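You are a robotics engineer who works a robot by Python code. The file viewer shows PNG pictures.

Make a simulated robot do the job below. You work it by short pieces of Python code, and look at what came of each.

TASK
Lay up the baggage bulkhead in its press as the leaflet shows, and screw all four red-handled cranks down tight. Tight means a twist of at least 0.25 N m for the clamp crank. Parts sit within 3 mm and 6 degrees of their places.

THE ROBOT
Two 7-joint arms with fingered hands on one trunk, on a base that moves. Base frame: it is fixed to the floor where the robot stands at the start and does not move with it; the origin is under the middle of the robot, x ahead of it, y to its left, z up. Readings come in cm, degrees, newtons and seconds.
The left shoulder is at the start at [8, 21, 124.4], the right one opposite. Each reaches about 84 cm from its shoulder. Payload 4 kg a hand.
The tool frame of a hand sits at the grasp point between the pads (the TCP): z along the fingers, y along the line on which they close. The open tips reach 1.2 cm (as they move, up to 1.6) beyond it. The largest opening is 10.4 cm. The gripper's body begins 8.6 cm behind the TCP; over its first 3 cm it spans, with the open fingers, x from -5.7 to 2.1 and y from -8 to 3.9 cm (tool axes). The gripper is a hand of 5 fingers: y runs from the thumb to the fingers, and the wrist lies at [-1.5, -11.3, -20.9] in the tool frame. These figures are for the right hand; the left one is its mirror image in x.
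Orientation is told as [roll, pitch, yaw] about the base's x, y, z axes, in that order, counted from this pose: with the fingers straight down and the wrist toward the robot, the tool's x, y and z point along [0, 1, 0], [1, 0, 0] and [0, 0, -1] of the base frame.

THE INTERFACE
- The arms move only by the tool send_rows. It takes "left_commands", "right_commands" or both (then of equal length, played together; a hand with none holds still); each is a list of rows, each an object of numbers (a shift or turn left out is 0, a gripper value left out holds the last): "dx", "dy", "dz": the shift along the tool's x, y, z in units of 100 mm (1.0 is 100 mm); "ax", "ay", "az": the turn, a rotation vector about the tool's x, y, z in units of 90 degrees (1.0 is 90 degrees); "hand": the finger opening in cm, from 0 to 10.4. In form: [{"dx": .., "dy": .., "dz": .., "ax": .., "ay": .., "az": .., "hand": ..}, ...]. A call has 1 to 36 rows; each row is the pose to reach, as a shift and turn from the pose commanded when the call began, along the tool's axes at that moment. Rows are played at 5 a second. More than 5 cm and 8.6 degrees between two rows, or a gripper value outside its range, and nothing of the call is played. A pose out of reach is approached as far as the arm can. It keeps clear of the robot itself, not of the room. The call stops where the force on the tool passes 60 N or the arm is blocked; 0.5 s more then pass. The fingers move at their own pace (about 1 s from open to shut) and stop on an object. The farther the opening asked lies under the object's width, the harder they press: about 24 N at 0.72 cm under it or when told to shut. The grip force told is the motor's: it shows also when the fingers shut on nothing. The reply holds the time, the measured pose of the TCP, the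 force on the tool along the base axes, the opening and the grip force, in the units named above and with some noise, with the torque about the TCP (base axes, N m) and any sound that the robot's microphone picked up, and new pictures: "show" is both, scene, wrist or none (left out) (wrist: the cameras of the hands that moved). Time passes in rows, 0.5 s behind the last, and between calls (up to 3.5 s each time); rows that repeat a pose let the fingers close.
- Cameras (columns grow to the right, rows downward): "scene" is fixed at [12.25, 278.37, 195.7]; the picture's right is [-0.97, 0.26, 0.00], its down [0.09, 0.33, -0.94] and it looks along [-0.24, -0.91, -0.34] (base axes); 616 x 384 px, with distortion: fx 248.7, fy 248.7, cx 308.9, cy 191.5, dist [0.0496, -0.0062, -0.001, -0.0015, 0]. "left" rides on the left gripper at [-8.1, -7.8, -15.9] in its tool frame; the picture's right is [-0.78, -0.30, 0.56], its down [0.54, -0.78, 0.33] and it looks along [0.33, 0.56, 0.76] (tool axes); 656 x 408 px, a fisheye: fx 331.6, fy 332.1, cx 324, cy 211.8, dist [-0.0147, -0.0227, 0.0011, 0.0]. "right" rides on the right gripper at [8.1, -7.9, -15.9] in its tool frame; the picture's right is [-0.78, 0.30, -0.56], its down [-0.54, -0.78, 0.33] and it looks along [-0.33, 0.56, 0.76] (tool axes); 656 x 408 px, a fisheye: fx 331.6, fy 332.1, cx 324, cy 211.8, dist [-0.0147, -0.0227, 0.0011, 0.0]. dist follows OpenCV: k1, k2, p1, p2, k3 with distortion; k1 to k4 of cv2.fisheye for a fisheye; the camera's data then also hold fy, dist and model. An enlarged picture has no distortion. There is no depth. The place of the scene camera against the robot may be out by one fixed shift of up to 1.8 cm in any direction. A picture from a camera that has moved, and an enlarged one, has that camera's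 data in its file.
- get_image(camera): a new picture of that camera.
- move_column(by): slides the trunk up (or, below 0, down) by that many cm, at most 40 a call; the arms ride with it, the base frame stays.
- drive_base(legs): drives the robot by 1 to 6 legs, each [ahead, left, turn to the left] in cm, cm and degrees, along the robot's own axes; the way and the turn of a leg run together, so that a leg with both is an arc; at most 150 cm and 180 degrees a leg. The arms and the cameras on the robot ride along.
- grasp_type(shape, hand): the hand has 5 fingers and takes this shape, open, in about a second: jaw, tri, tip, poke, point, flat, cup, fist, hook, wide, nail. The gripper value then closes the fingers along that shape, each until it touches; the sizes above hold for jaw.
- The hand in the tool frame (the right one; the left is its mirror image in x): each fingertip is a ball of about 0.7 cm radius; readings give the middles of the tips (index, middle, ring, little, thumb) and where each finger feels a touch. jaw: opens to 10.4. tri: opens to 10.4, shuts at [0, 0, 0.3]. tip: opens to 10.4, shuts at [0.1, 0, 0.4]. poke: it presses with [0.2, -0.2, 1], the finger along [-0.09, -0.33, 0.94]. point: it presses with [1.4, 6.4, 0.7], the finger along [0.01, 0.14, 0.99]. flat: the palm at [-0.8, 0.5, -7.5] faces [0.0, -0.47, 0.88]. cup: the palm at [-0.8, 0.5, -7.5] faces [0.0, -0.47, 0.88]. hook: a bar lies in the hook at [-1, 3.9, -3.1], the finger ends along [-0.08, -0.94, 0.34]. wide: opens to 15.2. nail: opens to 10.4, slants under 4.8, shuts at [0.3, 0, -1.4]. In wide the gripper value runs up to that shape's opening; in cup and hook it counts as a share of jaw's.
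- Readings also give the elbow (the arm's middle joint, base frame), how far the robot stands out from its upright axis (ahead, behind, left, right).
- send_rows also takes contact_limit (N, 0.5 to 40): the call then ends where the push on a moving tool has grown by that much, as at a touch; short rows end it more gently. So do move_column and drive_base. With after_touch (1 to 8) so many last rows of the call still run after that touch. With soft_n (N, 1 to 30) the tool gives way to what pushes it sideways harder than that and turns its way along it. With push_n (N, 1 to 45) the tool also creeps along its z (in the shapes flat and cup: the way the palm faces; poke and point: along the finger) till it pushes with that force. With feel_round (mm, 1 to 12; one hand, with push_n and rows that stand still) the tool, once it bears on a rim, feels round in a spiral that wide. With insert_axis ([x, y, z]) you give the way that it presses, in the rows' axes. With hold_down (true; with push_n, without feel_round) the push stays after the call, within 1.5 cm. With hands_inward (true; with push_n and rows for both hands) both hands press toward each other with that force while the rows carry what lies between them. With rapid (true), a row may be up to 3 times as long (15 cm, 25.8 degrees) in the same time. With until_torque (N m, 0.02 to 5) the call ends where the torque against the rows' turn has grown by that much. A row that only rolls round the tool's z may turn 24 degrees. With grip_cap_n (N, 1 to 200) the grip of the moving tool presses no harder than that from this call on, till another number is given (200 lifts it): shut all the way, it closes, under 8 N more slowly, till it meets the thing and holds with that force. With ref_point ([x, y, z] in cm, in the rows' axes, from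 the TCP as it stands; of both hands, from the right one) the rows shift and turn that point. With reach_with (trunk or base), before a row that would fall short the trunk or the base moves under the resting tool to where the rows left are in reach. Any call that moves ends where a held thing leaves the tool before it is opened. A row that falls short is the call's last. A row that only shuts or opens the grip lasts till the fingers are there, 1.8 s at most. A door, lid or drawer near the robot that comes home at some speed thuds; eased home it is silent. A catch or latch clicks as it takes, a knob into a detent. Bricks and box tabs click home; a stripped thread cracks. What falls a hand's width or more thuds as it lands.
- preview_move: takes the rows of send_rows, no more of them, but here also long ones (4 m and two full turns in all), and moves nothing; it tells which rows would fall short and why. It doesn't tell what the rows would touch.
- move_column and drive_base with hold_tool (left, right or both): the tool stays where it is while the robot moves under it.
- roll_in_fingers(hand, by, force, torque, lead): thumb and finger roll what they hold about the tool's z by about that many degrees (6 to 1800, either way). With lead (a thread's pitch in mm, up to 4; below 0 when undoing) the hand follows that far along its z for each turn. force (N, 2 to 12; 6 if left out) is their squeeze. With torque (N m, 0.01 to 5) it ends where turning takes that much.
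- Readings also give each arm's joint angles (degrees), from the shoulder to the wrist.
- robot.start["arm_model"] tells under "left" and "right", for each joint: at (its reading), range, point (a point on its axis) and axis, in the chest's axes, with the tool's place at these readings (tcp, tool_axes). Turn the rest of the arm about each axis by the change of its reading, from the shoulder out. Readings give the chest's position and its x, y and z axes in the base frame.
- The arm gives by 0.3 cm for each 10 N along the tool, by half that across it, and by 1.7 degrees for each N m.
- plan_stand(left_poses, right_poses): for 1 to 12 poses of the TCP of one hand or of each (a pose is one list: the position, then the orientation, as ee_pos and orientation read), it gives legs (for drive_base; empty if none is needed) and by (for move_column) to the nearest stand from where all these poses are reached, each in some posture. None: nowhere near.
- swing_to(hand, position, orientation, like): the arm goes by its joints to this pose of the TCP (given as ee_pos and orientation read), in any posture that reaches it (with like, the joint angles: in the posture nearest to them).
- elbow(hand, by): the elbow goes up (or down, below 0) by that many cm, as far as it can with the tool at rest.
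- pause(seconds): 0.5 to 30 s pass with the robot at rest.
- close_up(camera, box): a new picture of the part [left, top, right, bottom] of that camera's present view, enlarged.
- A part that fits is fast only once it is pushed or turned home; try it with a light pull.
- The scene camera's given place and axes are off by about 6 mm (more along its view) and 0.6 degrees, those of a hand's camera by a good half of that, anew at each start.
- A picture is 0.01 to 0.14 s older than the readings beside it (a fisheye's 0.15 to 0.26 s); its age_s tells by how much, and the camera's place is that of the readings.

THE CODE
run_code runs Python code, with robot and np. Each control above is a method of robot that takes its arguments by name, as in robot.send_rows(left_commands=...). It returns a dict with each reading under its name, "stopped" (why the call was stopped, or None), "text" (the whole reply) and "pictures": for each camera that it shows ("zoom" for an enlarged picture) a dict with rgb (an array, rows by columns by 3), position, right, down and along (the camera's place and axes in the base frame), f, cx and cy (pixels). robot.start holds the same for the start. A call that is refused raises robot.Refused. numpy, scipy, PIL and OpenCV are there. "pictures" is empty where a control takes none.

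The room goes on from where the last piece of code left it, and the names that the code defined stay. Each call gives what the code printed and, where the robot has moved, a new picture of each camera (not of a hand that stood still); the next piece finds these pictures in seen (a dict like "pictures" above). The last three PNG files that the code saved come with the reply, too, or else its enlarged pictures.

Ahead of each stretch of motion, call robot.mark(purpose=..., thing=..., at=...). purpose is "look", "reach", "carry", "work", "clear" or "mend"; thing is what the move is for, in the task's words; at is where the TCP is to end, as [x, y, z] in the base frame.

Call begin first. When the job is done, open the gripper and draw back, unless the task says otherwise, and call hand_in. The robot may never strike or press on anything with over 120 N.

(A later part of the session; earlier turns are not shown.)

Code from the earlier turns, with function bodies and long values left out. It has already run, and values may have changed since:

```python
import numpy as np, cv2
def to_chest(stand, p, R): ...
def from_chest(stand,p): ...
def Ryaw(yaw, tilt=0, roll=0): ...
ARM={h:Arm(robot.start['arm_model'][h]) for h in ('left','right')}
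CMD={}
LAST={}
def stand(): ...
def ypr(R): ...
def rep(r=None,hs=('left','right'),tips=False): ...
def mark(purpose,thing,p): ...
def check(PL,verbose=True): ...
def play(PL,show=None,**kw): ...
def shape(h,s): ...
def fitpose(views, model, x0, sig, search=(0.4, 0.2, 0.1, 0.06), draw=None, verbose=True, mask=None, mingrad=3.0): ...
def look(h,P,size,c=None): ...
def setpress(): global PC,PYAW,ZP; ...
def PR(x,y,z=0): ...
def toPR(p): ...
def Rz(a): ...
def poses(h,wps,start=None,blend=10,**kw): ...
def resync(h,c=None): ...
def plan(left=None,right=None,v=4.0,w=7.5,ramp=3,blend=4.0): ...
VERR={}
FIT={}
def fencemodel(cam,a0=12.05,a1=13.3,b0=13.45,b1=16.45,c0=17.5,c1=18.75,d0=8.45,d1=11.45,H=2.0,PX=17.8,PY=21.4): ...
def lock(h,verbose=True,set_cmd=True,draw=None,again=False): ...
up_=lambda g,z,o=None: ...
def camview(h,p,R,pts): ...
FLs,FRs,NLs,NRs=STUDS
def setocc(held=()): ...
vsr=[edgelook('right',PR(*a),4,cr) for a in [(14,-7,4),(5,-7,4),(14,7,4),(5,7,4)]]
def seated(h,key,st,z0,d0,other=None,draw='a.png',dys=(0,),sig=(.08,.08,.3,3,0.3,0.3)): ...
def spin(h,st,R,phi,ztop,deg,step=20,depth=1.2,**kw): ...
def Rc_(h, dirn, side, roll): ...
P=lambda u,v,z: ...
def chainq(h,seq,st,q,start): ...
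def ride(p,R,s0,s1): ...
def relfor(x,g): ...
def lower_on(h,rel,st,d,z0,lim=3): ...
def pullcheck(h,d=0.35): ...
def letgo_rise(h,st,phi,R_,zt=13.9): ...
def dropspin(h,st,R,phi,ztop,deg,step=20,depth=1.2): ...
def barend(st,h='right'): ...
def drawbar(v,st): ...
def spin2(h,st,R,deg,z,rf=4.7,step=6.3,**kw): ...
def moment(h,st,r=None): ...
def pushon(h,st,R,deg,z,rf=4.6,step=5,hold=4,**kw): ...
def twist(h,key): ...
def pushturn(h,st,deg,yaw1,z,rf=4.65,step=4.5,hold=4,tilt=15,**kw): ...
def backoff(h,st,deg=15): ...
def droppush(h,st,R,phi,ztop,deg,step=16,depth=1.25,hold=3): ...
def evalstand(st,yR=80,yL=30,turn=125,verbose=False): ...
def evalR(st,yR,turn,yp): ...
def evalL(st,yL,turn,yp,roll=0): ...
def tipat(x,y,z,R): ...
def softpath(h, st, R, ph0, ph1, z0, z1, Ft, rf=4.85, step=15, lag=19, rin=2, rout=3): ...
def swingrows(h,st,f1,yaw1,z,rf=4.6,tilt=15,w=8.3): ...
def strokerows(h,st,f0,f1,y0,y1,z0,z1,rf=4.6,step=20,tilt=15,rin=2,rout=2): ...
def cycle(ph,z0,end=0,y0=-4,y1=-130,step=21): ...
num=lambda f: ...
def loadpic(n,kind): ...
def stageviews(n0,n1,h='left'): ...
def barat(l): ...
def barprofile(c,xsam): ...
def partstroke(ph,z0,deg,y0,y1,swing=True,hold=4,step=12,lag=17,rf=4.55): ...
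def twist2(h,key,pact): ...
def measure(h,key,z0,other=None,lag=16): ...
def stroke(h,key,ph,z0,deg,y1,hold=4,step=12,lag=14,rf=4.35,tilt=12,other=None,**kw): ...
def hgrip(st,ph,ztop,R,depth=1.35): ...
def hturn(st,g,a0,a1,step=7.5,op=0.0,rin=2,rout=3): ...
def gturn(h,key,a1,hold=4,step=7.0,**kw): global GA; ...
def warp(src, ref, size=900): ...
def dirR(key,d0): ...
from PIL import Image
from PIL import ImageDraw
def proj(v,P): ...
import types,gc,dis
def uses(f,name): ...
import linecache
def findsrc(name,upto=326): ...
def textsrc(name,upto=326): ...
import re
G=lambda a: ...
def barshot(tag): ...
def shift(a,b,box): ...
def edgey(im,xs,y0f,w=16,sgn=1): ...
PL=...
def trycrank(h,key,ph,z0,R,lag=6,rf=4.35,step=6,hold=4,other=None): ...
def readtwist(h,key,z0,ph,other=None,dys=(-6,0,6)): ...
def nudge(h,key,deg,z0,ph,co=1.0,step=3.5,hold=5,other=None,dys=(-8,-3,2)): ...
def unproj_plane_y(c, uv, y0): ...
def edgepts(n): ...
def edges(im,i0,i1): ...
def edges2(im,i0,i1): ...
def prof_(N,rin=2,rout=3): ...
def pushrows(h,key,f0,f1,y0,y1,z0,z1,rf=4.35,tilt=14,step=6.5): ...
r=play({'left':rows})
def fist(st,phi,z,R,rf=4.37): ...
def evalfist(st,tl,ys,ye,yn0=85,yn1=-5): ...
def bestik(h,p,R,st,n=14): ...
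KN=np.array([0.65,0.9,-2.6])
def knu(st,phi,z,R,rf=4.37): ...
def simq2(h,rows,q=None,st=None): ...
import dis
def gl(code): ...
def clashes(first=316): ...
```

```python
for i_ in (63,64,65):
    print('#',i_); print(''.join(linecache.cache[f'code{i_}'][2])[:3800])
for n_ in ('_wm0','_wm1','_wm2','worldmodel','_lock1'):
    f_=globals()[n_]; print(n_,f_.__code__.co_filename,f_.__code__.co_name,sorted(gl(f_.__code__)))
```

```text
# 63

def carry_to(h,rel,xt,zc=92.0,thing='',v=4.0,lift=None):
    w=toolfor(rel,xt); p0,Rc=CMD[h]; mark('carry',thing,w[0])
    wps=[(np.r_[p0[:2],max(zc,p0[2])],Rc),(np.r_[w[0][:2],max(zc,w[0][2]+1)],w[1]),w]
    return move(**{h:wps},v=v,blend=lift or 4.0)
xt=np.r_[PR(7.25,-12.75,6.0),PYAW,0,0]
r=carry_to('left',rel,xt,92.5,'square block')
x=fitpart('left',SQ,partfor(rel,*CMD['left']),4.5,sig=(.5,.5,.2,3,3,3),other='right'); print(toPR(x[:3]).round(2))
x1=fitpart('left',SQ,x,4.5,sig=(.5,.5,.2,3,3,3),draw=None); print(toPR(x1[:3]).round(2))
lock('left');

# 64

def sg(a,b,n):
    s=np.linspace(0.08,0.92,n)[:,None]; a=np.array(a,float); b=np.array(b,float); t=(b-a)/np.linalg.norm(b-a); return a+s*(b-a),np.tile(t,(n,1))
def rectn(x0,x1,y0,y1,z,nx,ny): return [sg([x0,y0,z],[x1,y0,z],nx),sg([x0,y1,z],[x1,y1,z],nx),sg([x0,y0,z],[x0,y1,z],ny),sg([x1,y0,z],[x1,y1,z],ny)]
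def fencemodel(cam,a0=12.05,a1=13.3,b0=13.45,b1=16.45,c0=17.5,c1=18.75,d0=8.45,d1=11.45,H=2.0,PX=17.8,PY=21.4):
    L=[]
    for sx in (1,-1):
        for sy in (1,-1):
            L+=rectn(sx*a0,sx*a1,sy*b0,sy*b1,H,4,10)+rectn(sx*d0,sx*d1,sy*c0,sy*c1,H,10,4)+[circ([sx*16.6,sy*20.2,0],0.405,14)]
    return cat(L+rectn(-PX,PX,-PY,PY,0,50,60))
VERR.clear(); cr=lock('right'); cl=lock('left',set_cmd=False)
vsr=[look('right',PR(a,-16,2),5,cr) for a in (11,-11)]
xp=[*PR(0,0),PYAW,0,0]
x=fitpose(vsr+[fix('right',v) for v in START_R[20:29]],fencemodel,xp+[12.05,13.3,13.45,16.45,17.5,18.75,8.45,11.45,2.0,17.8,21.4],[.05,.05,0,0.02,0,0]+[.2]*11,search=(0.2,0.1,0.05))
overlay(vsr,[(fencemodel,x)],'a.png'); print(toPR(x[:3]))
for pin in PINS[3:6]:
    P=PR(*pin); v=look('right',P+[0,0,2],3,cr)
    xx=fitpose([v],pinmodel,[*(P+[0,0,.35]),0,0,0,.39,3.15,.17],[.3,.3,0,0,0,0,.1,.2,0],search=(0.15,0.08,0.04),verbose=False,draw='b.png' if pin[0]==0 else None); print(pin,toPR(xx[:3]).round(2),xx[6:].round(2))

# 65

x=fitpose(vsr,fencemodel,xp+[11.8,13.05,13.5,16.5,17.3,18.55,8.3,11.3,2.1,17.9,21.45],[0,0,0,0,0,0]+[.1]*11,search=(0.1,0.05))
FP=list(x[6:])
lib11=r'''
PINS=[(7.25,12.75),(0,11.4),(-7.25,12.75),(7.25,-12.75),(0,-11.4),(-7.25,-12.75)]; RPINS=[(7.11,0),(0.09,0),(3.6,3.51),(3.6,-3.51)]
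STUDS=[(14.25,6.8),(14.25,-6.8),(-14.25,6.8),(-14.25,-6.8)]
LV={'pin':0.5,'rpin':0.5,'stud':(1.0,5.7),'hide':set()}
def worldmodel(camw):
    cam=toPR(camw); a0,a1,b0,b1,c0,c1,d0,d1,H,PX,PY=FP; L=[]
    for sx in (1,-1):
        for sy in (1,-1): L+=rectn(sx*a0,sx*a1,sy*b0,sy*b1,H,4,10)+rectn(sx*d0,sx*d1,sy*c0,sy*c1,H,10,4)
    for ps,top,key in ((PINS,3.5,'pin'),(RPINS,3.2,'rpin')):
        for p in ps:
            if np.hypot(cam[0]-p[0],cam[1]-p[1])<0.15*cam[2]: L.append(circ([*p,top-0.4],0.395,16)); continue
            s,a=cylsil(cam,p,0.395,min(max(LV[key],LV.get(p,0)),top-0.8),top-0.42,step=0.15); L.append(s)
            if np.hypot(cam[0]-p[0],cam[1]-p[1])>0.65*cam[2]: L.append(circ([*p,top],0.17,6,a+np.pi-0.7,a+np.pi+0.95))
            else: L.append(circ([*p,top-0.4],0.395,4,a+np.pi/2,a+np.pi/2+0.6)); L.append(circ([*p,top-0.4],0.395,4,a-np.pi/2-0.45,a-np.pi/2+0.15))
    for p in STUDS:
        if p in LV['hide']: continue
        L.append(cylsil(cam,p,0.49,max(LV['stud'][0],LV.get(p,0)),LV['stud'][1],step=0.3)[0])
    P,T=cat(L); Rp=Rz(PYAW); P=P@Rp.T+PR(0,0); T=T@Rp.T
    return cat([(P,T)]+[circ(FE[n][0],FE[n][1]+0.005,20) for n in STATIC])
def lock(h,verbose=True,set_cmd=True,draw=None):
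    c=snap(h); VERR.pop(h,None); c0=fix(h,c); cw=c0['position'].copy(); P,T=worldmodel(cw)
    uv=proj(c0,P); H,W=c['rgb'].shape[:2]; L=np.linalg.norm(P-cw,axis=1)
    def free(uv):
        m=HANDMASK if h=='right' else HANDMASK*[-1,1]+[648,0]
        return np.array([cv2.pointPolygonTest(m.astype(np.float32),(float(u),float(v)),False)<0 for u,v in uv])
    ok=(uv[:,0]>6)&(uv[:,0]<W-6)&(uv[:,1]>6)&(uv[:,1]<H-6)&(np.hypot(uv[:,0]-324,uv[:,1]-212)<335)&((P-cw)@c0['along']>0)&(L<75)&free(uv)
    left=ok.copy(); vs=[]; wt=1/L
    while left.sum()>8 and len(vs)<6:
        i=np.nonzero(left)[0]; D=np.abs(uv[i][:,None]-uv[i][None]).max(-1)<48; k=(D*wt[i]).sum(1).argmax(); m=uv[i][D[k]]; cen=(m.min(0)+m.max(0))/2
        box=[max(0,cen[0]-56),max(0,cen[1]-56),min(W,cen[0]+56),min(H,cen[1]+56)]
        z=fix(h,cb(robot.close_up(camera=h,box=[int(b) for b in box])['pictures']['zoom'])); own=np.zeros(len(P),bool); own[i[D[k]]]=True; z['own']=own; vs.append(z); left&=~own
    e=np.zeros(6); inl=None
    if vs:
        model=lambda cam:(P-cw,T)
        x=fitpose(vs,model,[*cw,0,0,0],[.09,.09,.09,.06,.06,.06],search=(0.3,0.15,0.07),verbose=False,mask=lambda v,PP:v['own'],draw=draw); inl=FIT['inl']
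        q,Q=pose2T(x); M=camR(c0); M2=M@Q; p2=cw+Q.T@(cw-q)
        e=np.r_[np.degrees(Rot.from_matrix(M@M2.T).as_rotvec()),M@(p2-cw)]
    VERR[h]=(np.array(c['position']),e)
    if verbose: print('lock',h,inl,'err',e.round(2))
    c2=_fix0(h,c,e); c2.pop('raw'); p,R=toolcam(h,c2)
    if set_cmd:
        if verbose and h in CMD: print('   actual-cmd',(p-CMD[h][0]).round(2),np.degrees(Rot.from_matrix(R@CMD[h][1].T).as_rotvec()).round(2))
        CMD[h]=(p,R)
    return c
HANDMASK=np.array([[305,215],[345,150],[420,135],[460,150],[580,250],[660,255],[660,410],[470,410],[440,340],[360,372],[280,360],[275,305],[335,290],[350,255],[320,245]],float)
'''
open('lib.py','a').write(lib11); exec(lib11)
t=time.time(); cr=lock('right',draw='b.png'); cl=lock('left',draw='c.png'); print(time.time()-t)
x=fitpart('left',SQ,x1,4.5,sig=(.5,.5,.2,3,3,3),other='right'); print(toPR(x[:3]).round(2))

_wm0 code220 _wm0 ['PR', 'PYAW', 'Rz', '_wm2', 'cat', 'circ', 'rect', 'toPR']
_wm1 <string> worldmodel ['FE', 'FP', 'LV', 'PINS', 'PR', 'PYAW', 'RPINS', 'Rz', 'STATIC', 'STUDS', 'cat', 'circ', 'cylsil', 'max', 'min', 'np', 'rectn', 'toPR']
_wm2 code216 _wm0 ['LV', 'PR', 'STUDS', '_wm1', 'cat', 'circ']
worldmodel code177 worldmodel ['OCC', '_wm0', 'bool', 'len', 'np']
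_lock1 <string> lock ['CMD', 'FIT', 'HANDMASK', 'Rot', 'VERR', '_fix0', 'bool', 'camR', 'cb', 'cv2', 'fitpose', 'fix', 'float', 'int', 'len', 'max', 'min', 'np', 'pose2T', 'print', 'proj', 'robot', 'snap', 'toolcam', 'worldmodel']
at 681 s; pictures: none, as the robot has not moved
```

```python
print(len(vsr),[toPR(v_['position']).round(0).tolist() for v_ in vsr])
xf_=fitpose(vsr,fencemodel,[*PR(0,0),PYAW,0,0]+[11.8,13.05,13.5,16.5,17.3,18.55,8.3,11.3,2.1,17.9,21.45],[0,0,0,0,0,0]+[.1]*11,search=(0.1,0.05),verbose=False)
FP=list(xf_[6:]); print(np.round(FP,2),FIT['inl'])
VERR.pop('right',None); setocc([]); resync('right'); lock('right',again=True,draw='a.png')
for tl in (8,0):
  for ys,ye in ((95,25),(85,20),(75,15)):
    top=knu(NLs,-114+36,13.8,Ryaw(ys,tl,0))
    ps=poses('right',[(np.array([-14,-15,98.]),Ryaw((68+ys)/2,tl/2,0),0),top],blend=6); s=simq2('right',ps)
    r1=[knu(NLs,-78+(-215+78)*t,9.1,Ryaw(ys+(ye-ys)*t,tl,0)) for t in np.linspace(0,1,20)]; s1=simq2('right',r1,q=np.radians(s[-1,5:]))
    ps2=poses('right',[up_(r1[-1],4.7,0),knu(NRs,-134,13.8,Ryaw(62,tl,0))],start=r1[-1],blend=2); s3=simq2('right',ps2,q=np.radians(s1[-1,5:]))
    r2=[knu(NRs,-134+(-295+134)*t,9.1,Ryaw(62+(-12-62)*t,tl,0)) for t in np.linspace(0,1,20)]; s2=simq2('right',r2,q=np.radians(s3[-1,5:]))
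    print(tl,ys,'approach',s[:,3].min().round(),s[:,4].max().round(1),'NL',s1[::4,3].round(),s1[:,4].max().round(1),s1[:,2].min().round(),'move',s3[:,3].min().round(),'NR',s2[::4,3].round(),s2[:,4].max().round(1),s2[:,2].min().round(),s1[0,5:].round())
```

```text
4 [[3.0, -28.0, 24.0], [3.0, -28.0, 24.0], [3.0, -28.0, 24.0], [3.0, -28.0, 24.0]]
[11.86 13.05 13.5  16.48 17.3  18.58  8.29 11.3   2.14 17.95 21.48] [(18, 28), (12, 15), (29, 78), (12, 48)]
right cam-cmd [0.16 0.05 0.03] [-0.15 -0.07  0.27] cam-meas [-0.03  0.1   0.01]
lock right [(49, 78), (49, 66), (22, 23), (12, 15), (4, 8)] err [ 0.09  0.03  0.14 -0.08  0.03  0.03]
   actual-cmd [-0.04  0.02 -0.07] [ 0.15  0.02 -0.07]
8 95 approach 19.0 0.0 NL [36. 42. 40. 26. 14.] 0.0 99.0 move 0.0 NR [28. 11.  9. 15. 14.] 0.0 98.0 [ 42.  47. -70.  71.  87. -79. -78.]
8 85 approach 19.0 0.0 NL [41. 45. 35. 16. 10.] 0.0 99.0 move 0.0 NR [28. 11. 12. 17. 15.] 0.0 98.0 [ 47.  43. -72.  78.  82. -74. -69.]
8 75 approach 20.0 0.0 NL [45. 42. 27. 10.  7.] 0.0 99.0 move 0.0 NR [28. 10. 12. 17. 15.] 0.0 98.0 [ 53.  39. -74.  84.  75. -70. -59.]
0 95 approach 19.0 0.0 NL [36. 41. 44. 40. 37.] 0.0 99.0 move 29.0 NR [31. 19.  6.  1.  2.] 0.0 98.0 [ 41.  50. -73.  74.  82. -79. -71.]
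0 85 approach 20.0 0.0 NL [40. 43. 44. 38. 36.] 0.0 99.0 move 28.0 NR [31. 20.  3.  0.  1.] 0.0 98.0 [ 45.  47. -74.  80.  77. -75. -61.]
0 75 approach 20.0 0.0 NL [44. 45. 41. 36. 35.] 0.0 99.0 move 27.0 NR [31. 21.  0.  0.  1.] 0.0 98.0 [ 49.  44. -76.  85.  71. -71. -51.]
at 681 s; pictures: a.png
```

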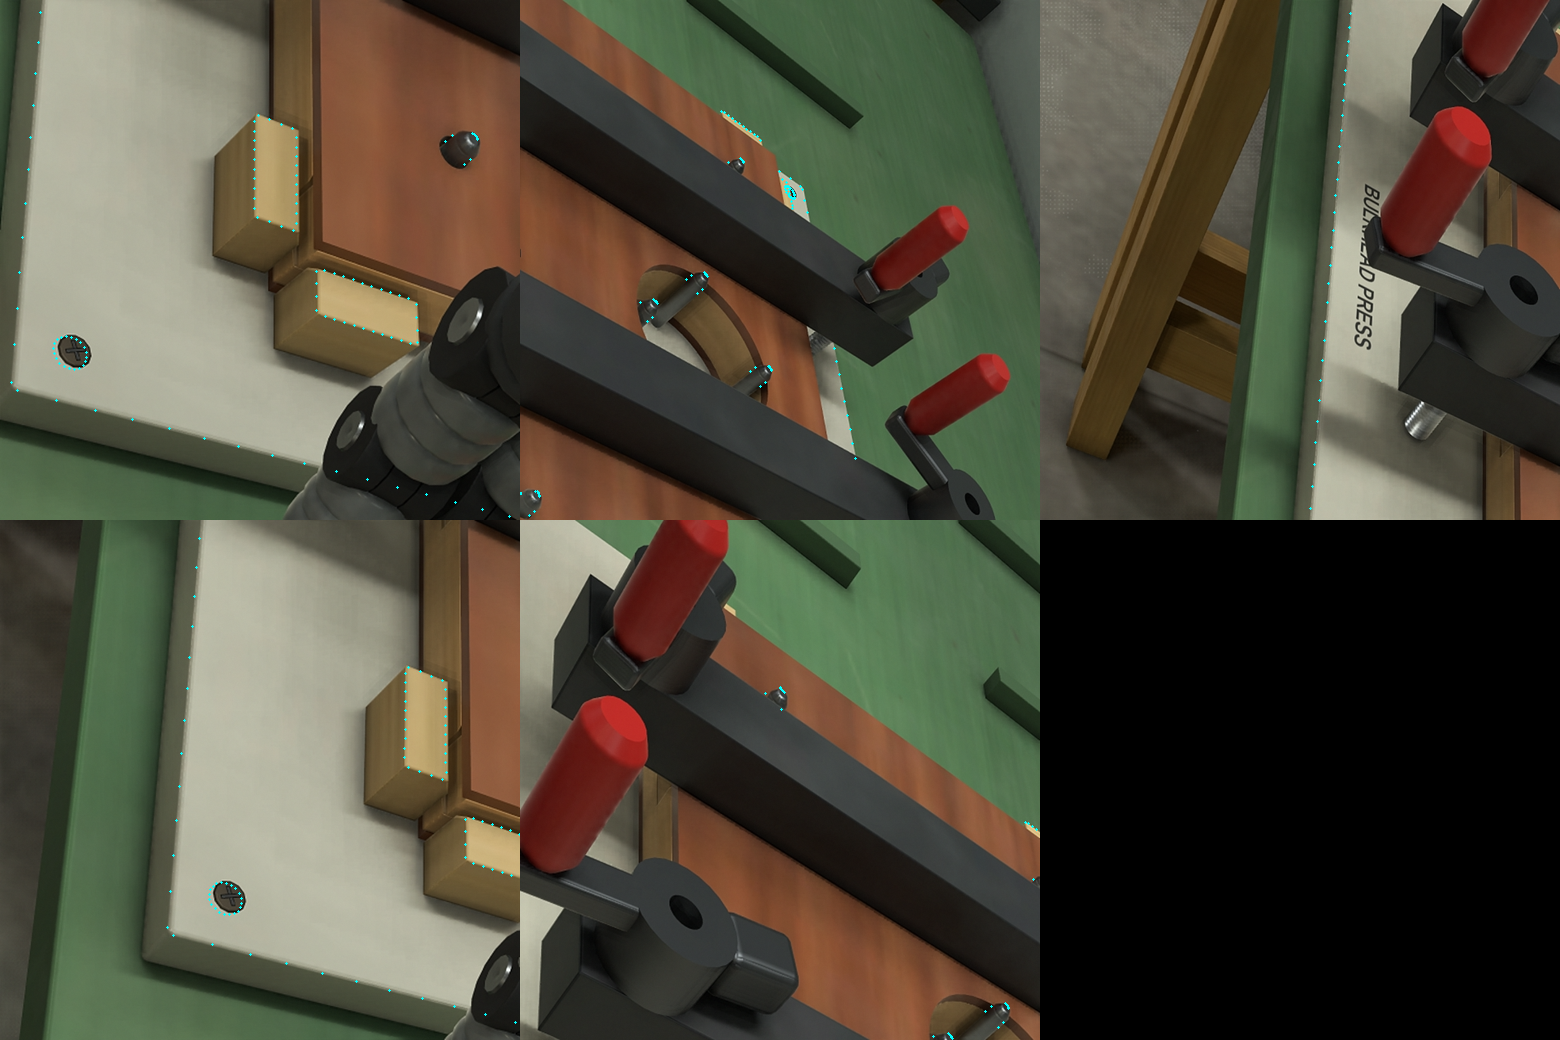

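```python
FP=[11.83,13.05,13.5,16.49,17.3,18.56,8.3,11.3,2.12,17.92,21.46]
VERR.pop('left',None); resync('left'); pL,RL=CMD['left']
Rw=Ryaw(-52,10,0); pw=np.array([-13,27,97.])
print(camview('left',pw,Rw,[PR(*NLs,7),PR(*NRs,7),PR(-14,2,11),PR(-18,7,11),PR(-14,-11,11)]))
PL=plan(left=[(pL+[-0.3,0.6,4.3],RL,0.0),(pw,Rw,0.0)],blend=2.5); s=simq2('left',PL['left']); print(len(s),s[:,3].min().round(),np.array([toPR(a[0]) for a in PL['left'][:6]]).round(1).tolist()); assert check(PL) and s[:,3].min()>8
mark('clear','crank',pw); r=play(PL); rep(r,('left',))
mark('reach','crank',knu(NLs,-78,13.8,Ryaw(105,5,0))[0]); shape('right','fist')
```

```text
left cam-cmd [ 0.11  0.04 -0.07] [-0.09 -0.1   0.32] cam-meas [-0.05 -0.07 -0.05]
[([444.0, 91.0], True, 33), ([454.0, 20.0], True, 44), ([430.0, 32.0], True, 35), ([464.0, 54.0], True, 30), ([440.0, -19.0], False, 46)]
11 6.0 [[-18.2, 5.8, 10.4], [-18.2, 6.4, 12.7], [-17.5, 9.6, 13.5], [-16.6, 13.0, 13.5], [-15.7, 16.5, 13.4], [-14.9, 19.9, 13.4]]
Traceback (most recent call last):
  File "code375", line 5, in <module>
    PL=plan(left=[(pL+[-0.3,0.6,4.3],RL,0.0),(pw,Rw,0.0)],blend=2.5); s=simq2('left',PL['left']); print(len(s),s[:,3].min().round(),np.array([toPR(a[0]) for a in PL['left'][:6]]).round(1).tolist()); assert check(PL) and s[:,3].min()>8
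                                                                                                                                                                                                              ^^^^^^^^^^^^^^^^^^^^^^^^^^^^
AssertionError
at 681 s; pictures: scene
```

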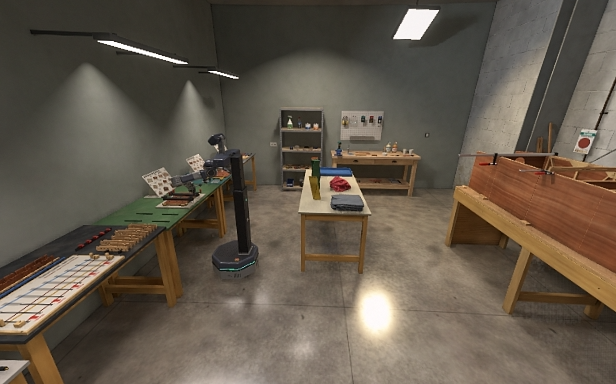

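```python
best=None
for pw,yy,tl in (([-11,25,97.],-38,14),([-8,25,97.],-42,14),([-14,24,98.],-32,12)):
    pw=np.array(pw); Rw=Ryaw(yy,tl,0); PL=plan(left=[(pL+[-0.3,0.6,4.3],RL,0.0),(pw,Rw,0.0)],blend=2.5); s=simq2('left',PL['left'])
    cv=camview('left',pw,Rw,[PR(*NLs,7),PR(*NRs,7),PR(-14,2,11),PR(-18,7,11)]); print(pw,yy,s[:,3].min().round(),cv)
    if best is None and s[:,3].min()>12 and all(c_[1] for c_ in cv): best=(pw,Rw,PL)
assert best and check(best[2])
mark('clear','crank',best[0]); r=play(best[2]); rep(r,('left',))
mark('reach','crank',knu(NLs,-78,13.8,Ryaw(105,5,0))[0]); shape('right','fist')
```

```text
[-11.  25.  97.] -38 31.0 [([510.0, 115.0], True, 30), ([534.0, 32.0], True, 40), ([506.0, 45.0], True, 31), ([540.0, 82.0], True, 26)]
[-8. 25. 97.] -42 28.0 [([529.0, 114.0], True, 29), ([540.0, 30.0], True, 40), ([520.0, 43.0], True, 31), ([561.0, 78.0], True, 26)]
[-14.  24.  98.] -32 31.0 [([496.0, 128.0], True, 30), ([534.0, 40.0], True, 39), ([498.0, 58.0], True, 30), ([523.0, 102.0], True, 25)]
  > left joints allow a turn about the tool's z of: [10.0, -150.0]
t 683.8 stand [-60.19  12.49   0.   127.93]
left p [-10.84  25.17  96.84] ypr [-37.8  14.1   0. ] | meas-cmd [ 0.16  0.17 -0.16] [-0.1 -0.1  0.2]
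    F [-0.4  1.3  0. ] T [-0.01 -0.   -0.02] open 0.01 grip 0.1 poke elbow [-39.  60. 123.] q [  61.   79. -112.  107.   45.  -24.   33.]
t 685.4 stand [-60.19  12.49   0.   127.93]
right p [-17.92 -32.04  95.89] ypr [67.9 -0.  -0.2] | meas-cmd [-0.02 -0.12  0.15] [-0.2  0.1  0. ]
    F [-0.2  0.4  0.3] T [ 0.02  0.01 -0.03] open 0.01 grip 0.1 fist elbow [-49. -34. 111.] q [ 78.  58. -64.  67.  87. -96. -85.]
    tips [[0.45, -0.6, -5.39], [-0.8, -0.83, -5.34], [-2.48, -1.04, -5.7], [-3.83, -1.01, -6.15], [2.07, 2.08, -2.08]]
at 685 s; pictures: scene, right, left
```

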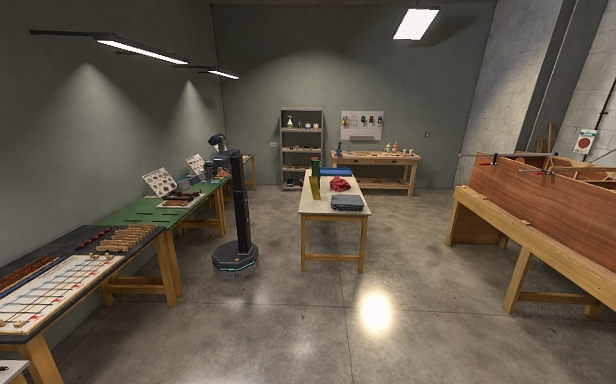

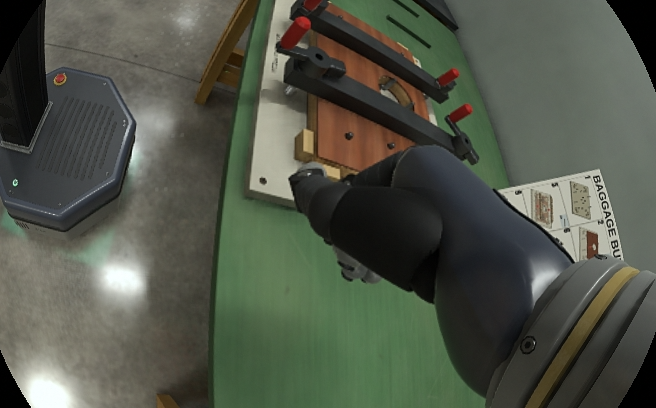

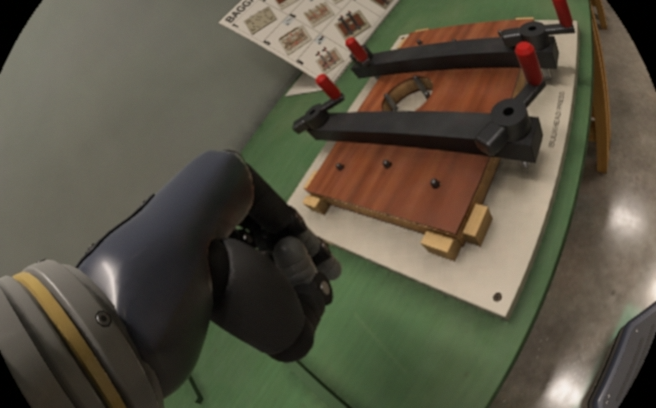

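```python
GRV=np.array([-0.2,2.8,-2.3])   # handle axis in the groove, at knuckle height (to be measured)
def fistT(st_,phi,z,R,rf=4.37):
    a=np.radians(phi); return (PR(st_[0],st_[1],z)+rf*np.array([np.cos(a),np.sin(a),0])-R@GRV,R,0.0)
VERR.pop('right',None); resync('right'); lock('right',again=True)
for ys,tl in ((125,8),(118,8),(118,14),(110,12)):
    top=fistT(NLs,-114+16,13.6,Ryaw(ys,tl,0))
    PL=plan(right=[(np.array([-15,-15,97.5]),Ryaw((68+ys)/2,tl/2,0),0.0),top],blend=8); s=simq2('right',PL['right'])
    r1=[fistT(NLs,-98+(-245+98)*t,9.1,Ryaw(ys+(48-ys)*t,tl,0)) for t in np.linspace(0,1,20)]; s1=simq2('right',r1,q=np.radians(s[-1,5:]))
    print(ys,tl,len(s),s[:,3].min().round(),s[-1].round(),'NL',s1[::4,3].round(),s1[:,4].max().round(1),s1[:,2].min().round(),top[0].round(1))
```

```text
right cam-cmd [-0.15  0.03  0.09] [-0.14  0.04  0.01] cam-meas [-0.13  0.14 -0.06]
lock right [(44, 78), (33, 66), (18, 23), (13, 14), (4, 8)] err [-0.03  0.02  0.11  0.08  0.06  0.07]
   actual-cmd [ 0.12 -0.04 -0.03] [ 0.03  0.02 -0.11]
125 8 13 15.0 [ -32.  -23.  112.   15.    0.   32.   59.  -69.   60.   98. -100.  -99.] NL [18. 27. 35. 43. 39.] 0.0 99.0 [-13.7   0.   94.7]
118 8 13 17.0 [-33. -24. 111.  19.   0.  36.  57. -69.  65.  97. -96. -92.] NL [22. 29. 37. 42. 38.] 0.0 99.0 [-14.   -0.1  94.7]
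118 14 13 16.0 [-33. -24. 111.  17.   0.  35.  56. -67.  60. 100. -98. -96.] NL [20. 28. 36. 37. 24.] 0.0 99.0 [-14.1   0.1  94.4]
110 12 13 18.0 [-35. -25. 109.  22.   0.  40.  53. -68.  68.  97. -93. -88.] NL [25. 32. 38. 35. 27.] 0.0 98.0 [-14.4  -0.   94.5]
at 685 s; pictures: 3962_zoom.png, 3963_zoom.png, 3964_zoom.png
```

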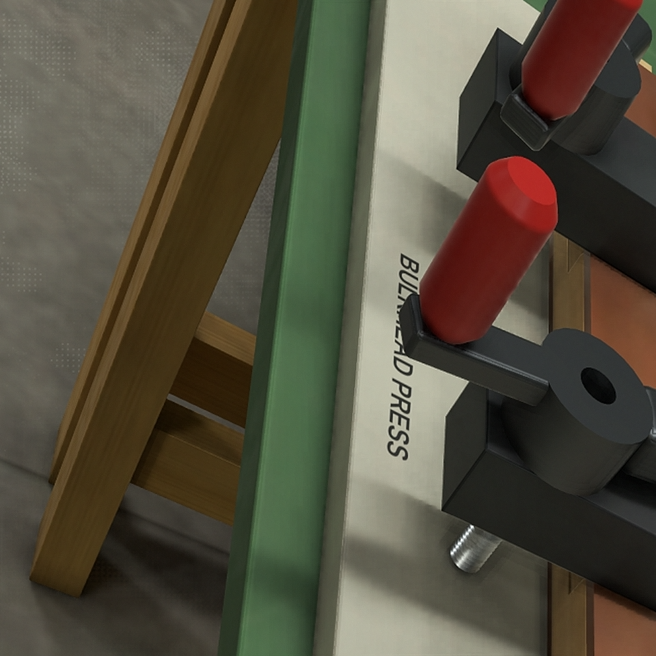

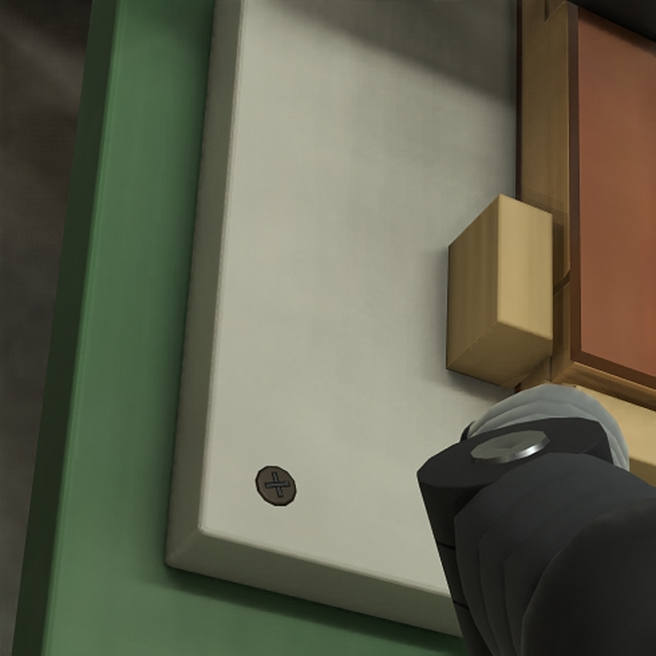

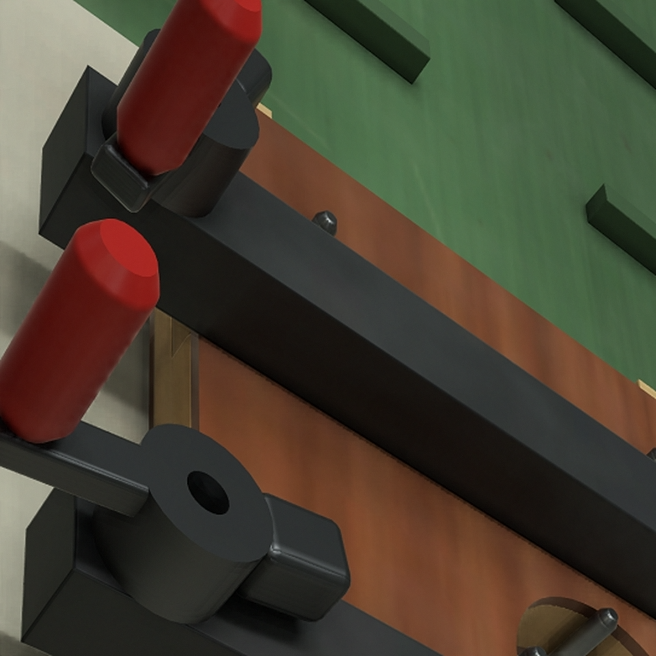

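```python
RFI=Ryaw(125,10,0); top=fistT(NLs,-114+14,14.0,RFI)
PL=plan(right=[(np.array([-15,-15,97.8]),Ryaw(97,5,0),0.0),top],blend=8); assert check(PL)
mark('reach','crank',top[0]); r=play(PL); rep(r,('right',),True)
VERR.pop('right',None); VERR.pop('left',None); resync('right'); resync('left'); lock('right',again=True); lock('left',again=True)
p,R=CMD['right']; vL=look('left',p+R@np.array([-1,1.5,-2.5]),6.0); vR=look('right',p+R@np.array([1,1.5,-1.5]),6.0)
def dots(v,pts,sc=2):
    im=Image.fromarray(G(v['rgb'])).resize((v['rgb'].shape[1]*sc,v['rgb'].shape[0]*sc),Image.LANCZOS); d=ImageDraw.Draw(im)
    for P,t in pts:
        u=(proj(v,P)+.5)*sc; d.ellipse([u[0]-3,u[1]-3,u[0]+3,u[1]+3],fill=(255,255,0)); d.text((u[0]+4,u[1]),t,fill=(0,255,255))
    return im
pts=[(p+R@np.array(t),str(i)) for i,t in enumerate(LAST['right_fingertips'])]+[(p+R@np.array([x_,1.2,-2.5]),'k') for x_ in (0.65,-1.05,-2.75)]+[(p+R@GRV,'G')]
dots(vL,pts).save('a.png'); dots(vR,pts).save('b.png')
```

```text
> right joints allow a turn about the tool's z of: [250.0, -80.0]
t 689.1 stand [-60.19  12.49   0.   128.22]
right p [-13.98   0.02  95.  ] ypr [125.2   9.8  -0.2] | meas-cmd [-0.06 -0.1  -0.  ] [-0.1 -0.3  0.2]
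    F [-0.6  0.6  0. ] T [-0.03  0.02  0.01] open 0.01 grip 0.1 fist elbow [-32. -23. 112.] q [  32.   59.  -68.   60.   99. -101.  -99.]
    tips [[0.55, -0.57, -5.79], [-0.9, -0.7, -5.62], [-2.54, -1.01, -6.18], [-3.72, -1.04, -6.68], [1.97, 1.83, -1.9]]
right cam-cmd [-0.19 -0.15 -0.02] [-0.05 -0.23  0.24] cam-meas [-0.13 -0.04 -0.01]
left cam-cmd [ 0.18  0.06 -0.09] [-0.16 -0.07  0.19] cam-meas [ 0.   -0.16  0.06]
lock right [(26, 28), (10, 10), (10, 10)] err [-0.    0.07 -0.01  0.12  0.05  0.06]
   actual-cmd [0.11 0.11 0.03] [ 0.06 -0.03 -0.03]
lock left [(51, 69), (16, 27), (17, 23), (16, 23), (12, 12), (8, 8)] err [ 0.01 -0.1   0.08  0.1  -0.04  0.11]
   actual-cmd [ 0.05 -0.08 -0.08] [ 0.08 -0.1  -0.  ]
at 689 s; pictures: scene, right, a.png, b.png
```

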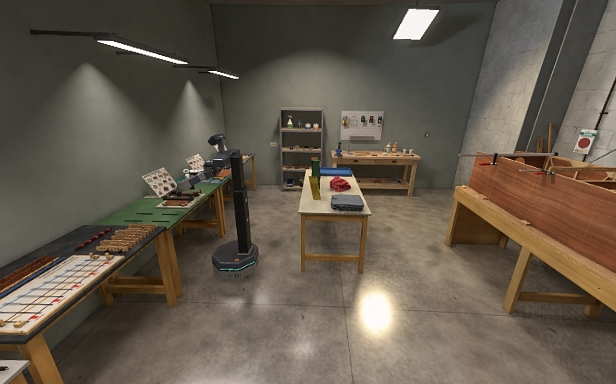

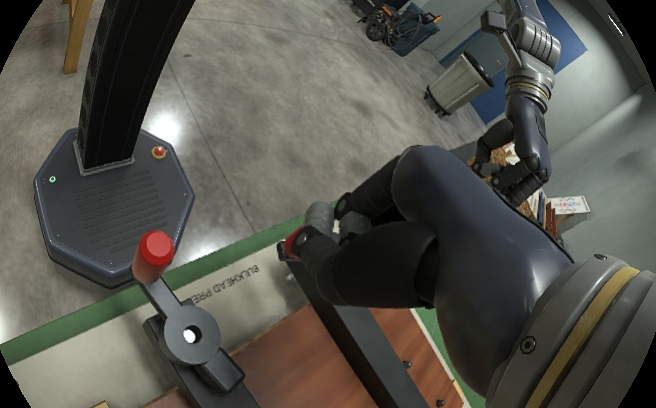

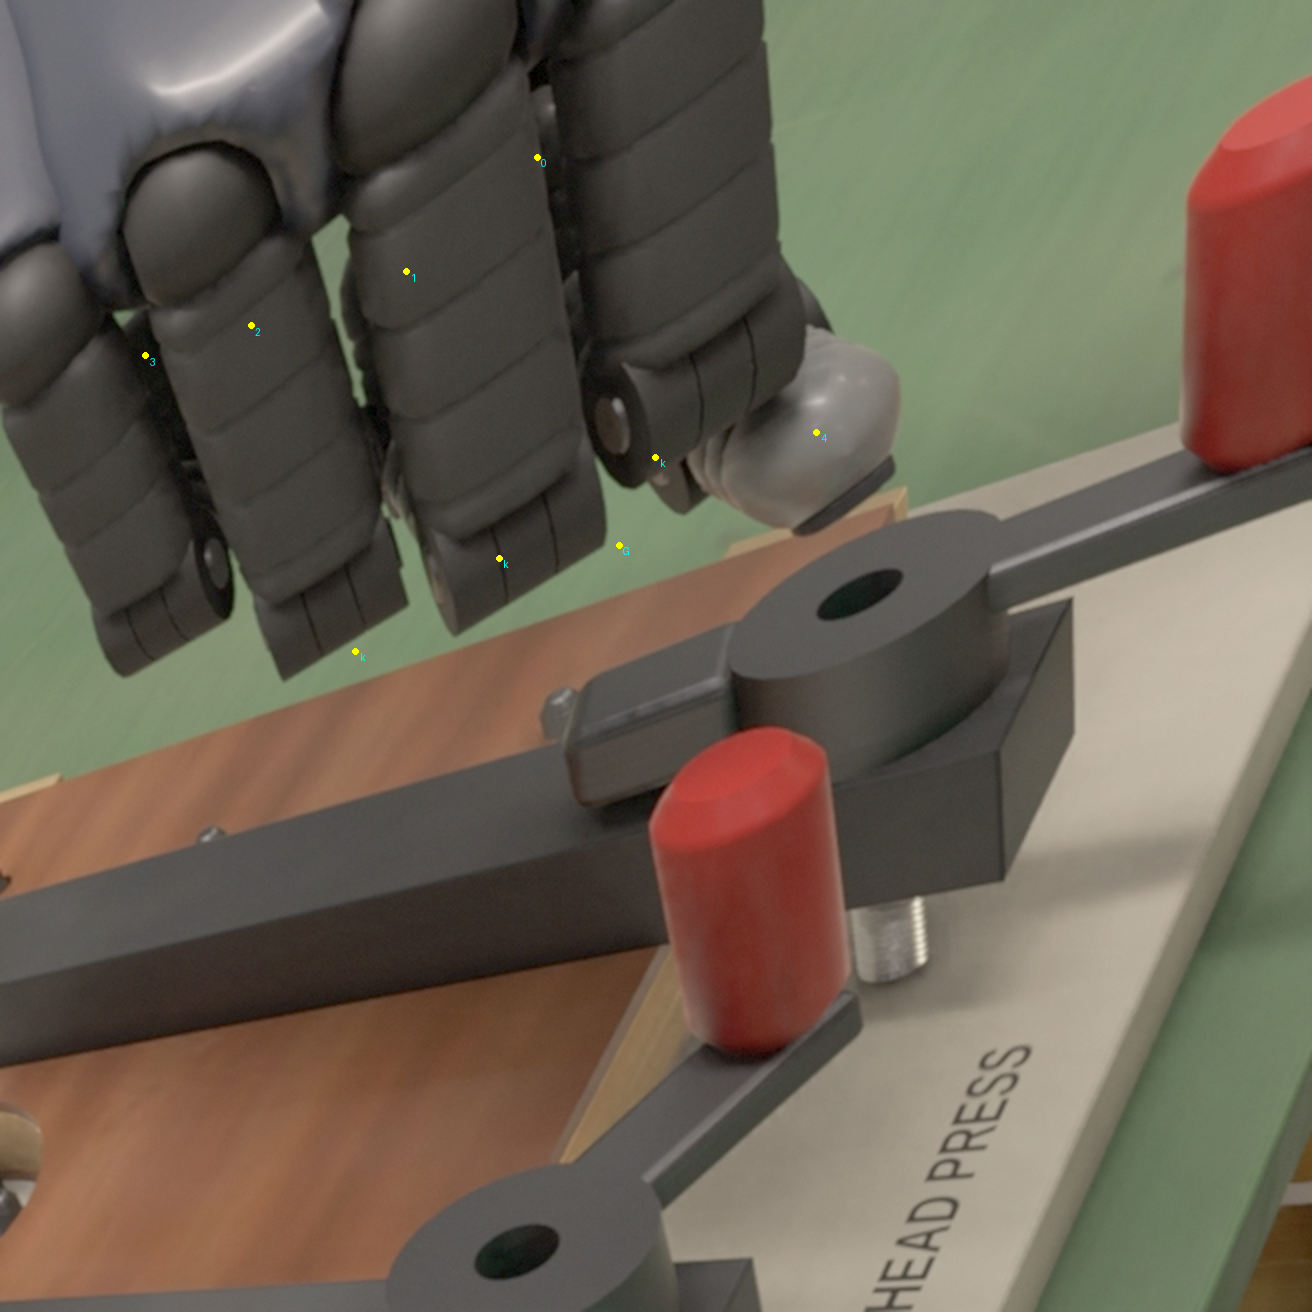

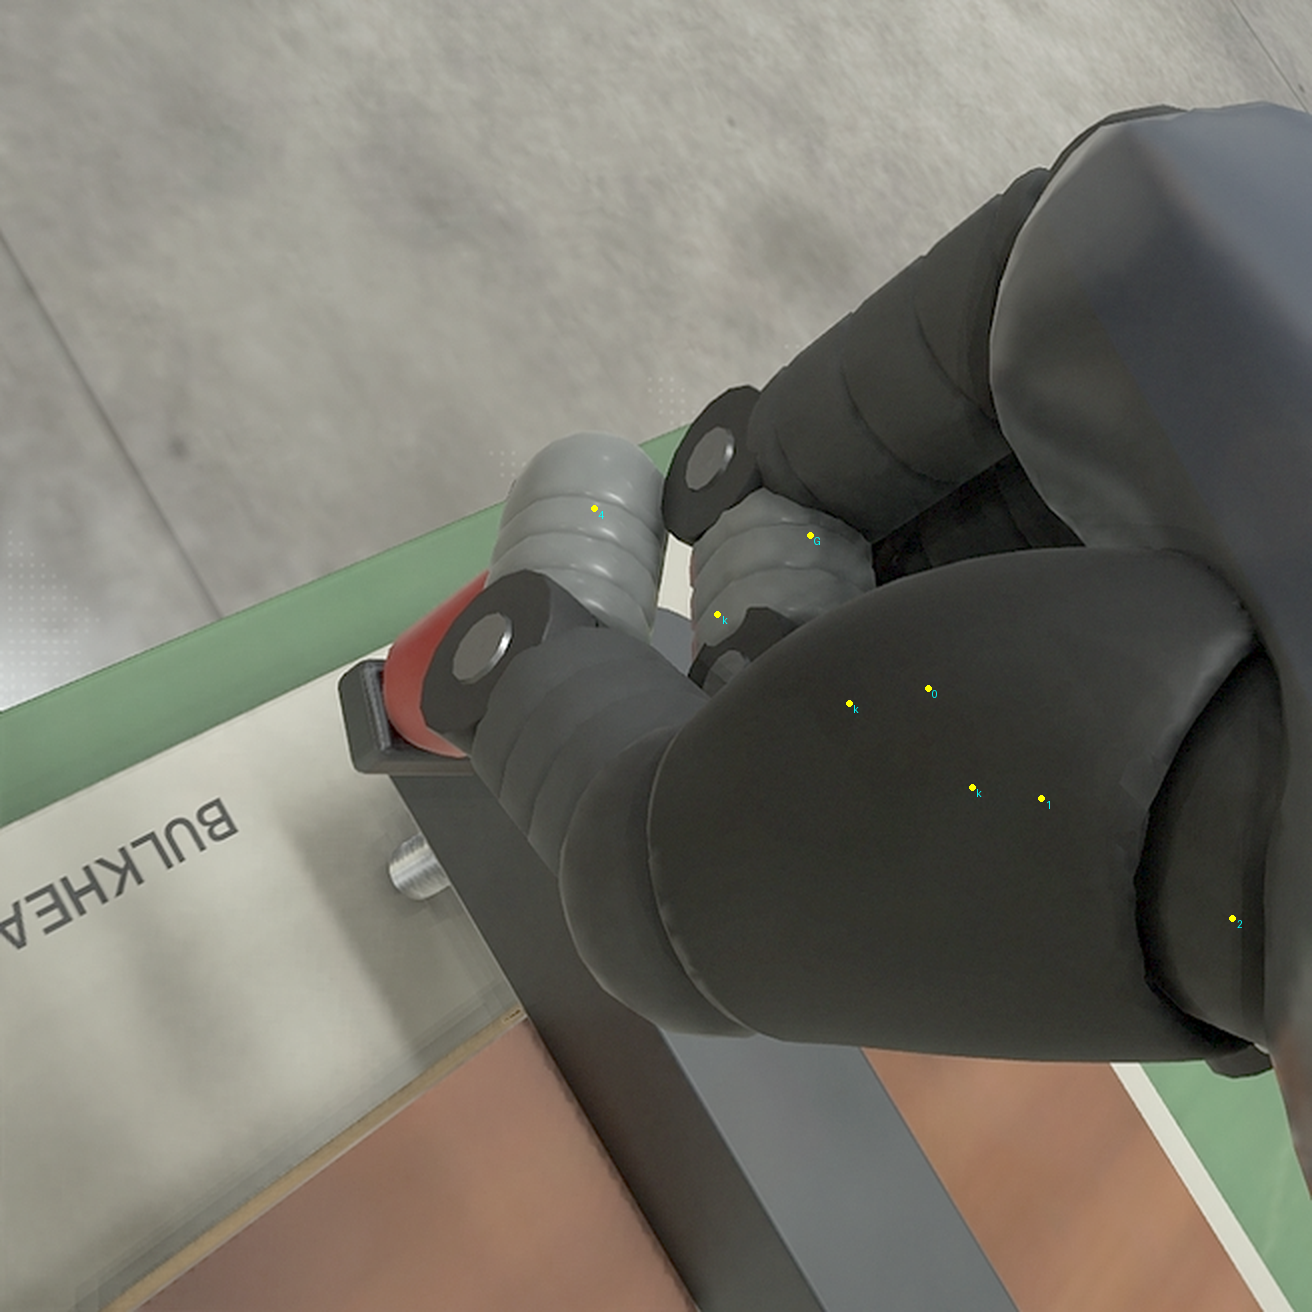

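```python
from scipy.optimize import least_squares
pr2=lambda v,t:(proj(v,p+R@np.array(t,float))+.5)*2
s_=least_squares(lambda C:np.r_[pr2(vR,C+[0.72,0,0])-[711,457],pr2(vL,C-[0.72,0,0])-[613,424]],[0.65,2,-2.5]); CI=s_.x; print('index PIP',CI.round(2),s_.fun.round(0))
for nm,x_,uv in (('middle inner disc',CI[0]-1.7-0.72,(437,585)),('middle centre',CI[0]-1.7,(512,533)),('ring centre',CI[0]-3.4,(328,590))):
    s2_=least_squares(lambda C:pr2(vL,[x_,C[0],C[1]])-uv,[2,-2.5]); print(nm,round(x_,2),s2_.x.round(2))
for nm,y_,uv in (('middle centre',CI[1],(512,533)),('middle centre',CI[1]+0.3,(512,533)),('ring',CI[1]-0.3,(328,590)),('middle MCP',3.2,(425,75)),('ring MCP',2.6,(200,220))):
    s2_=least_squares(lambda C:pr2(vL,[C[0],y_,C[1]])-uv,[0,-2.5]); print(nm,'y',round(y_,2),'x,z',s2_.x.round(2))
s2_=least_squares(lambda C:pr2(vR,[CI[0],C[0],C[1]])-[1040,310],[3,-6]); print('index proximal top end',s2_.x.round(2))
s2_=least_squares(lambda C:pr2(vR,[2.4,C[0],C[1]])-[484,648],[0,-3]); print('thumb IP disc',s2_.x.round(2))
xn=seated('left','NL',NLs,7.08,-114,draw='a.png',dys=(-4,0,4))
```

```text
index PIP [ 0.9   2.06 -3.3 ] [4. 3. 5. 0.]
middle inner disc -1.52 [-0.3  -2.24]
middle centre -0.8 [ 0.82 -2.58]
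ring centre -2.5 [-2.07 -2.57]
middle centre y 2.06 x,z [-1.01 -2.91]
middle centre y 2.36 x,z [-1.06 -2.99]
ring y 1.76 x,z [-2.89 -3.5 ]
middle MCP y 3.2 x,z [-0.97 -7.64]
ring MCP y 2.6 x,z [-3.08 -7.86]
index proximal top end [ 2.71 -6.55]
thumb IP disc [ 0.01 -1.66]
crank [ -14.3     6.44   90.82 -114.18   -0.14   -0.04] [(113, 152)]
hub bottom - stud [ 0.05 -0.03  5.07] axis tilt xy [0.1 0.1] dir -114.2
at 689 s; pictures: a.png
```

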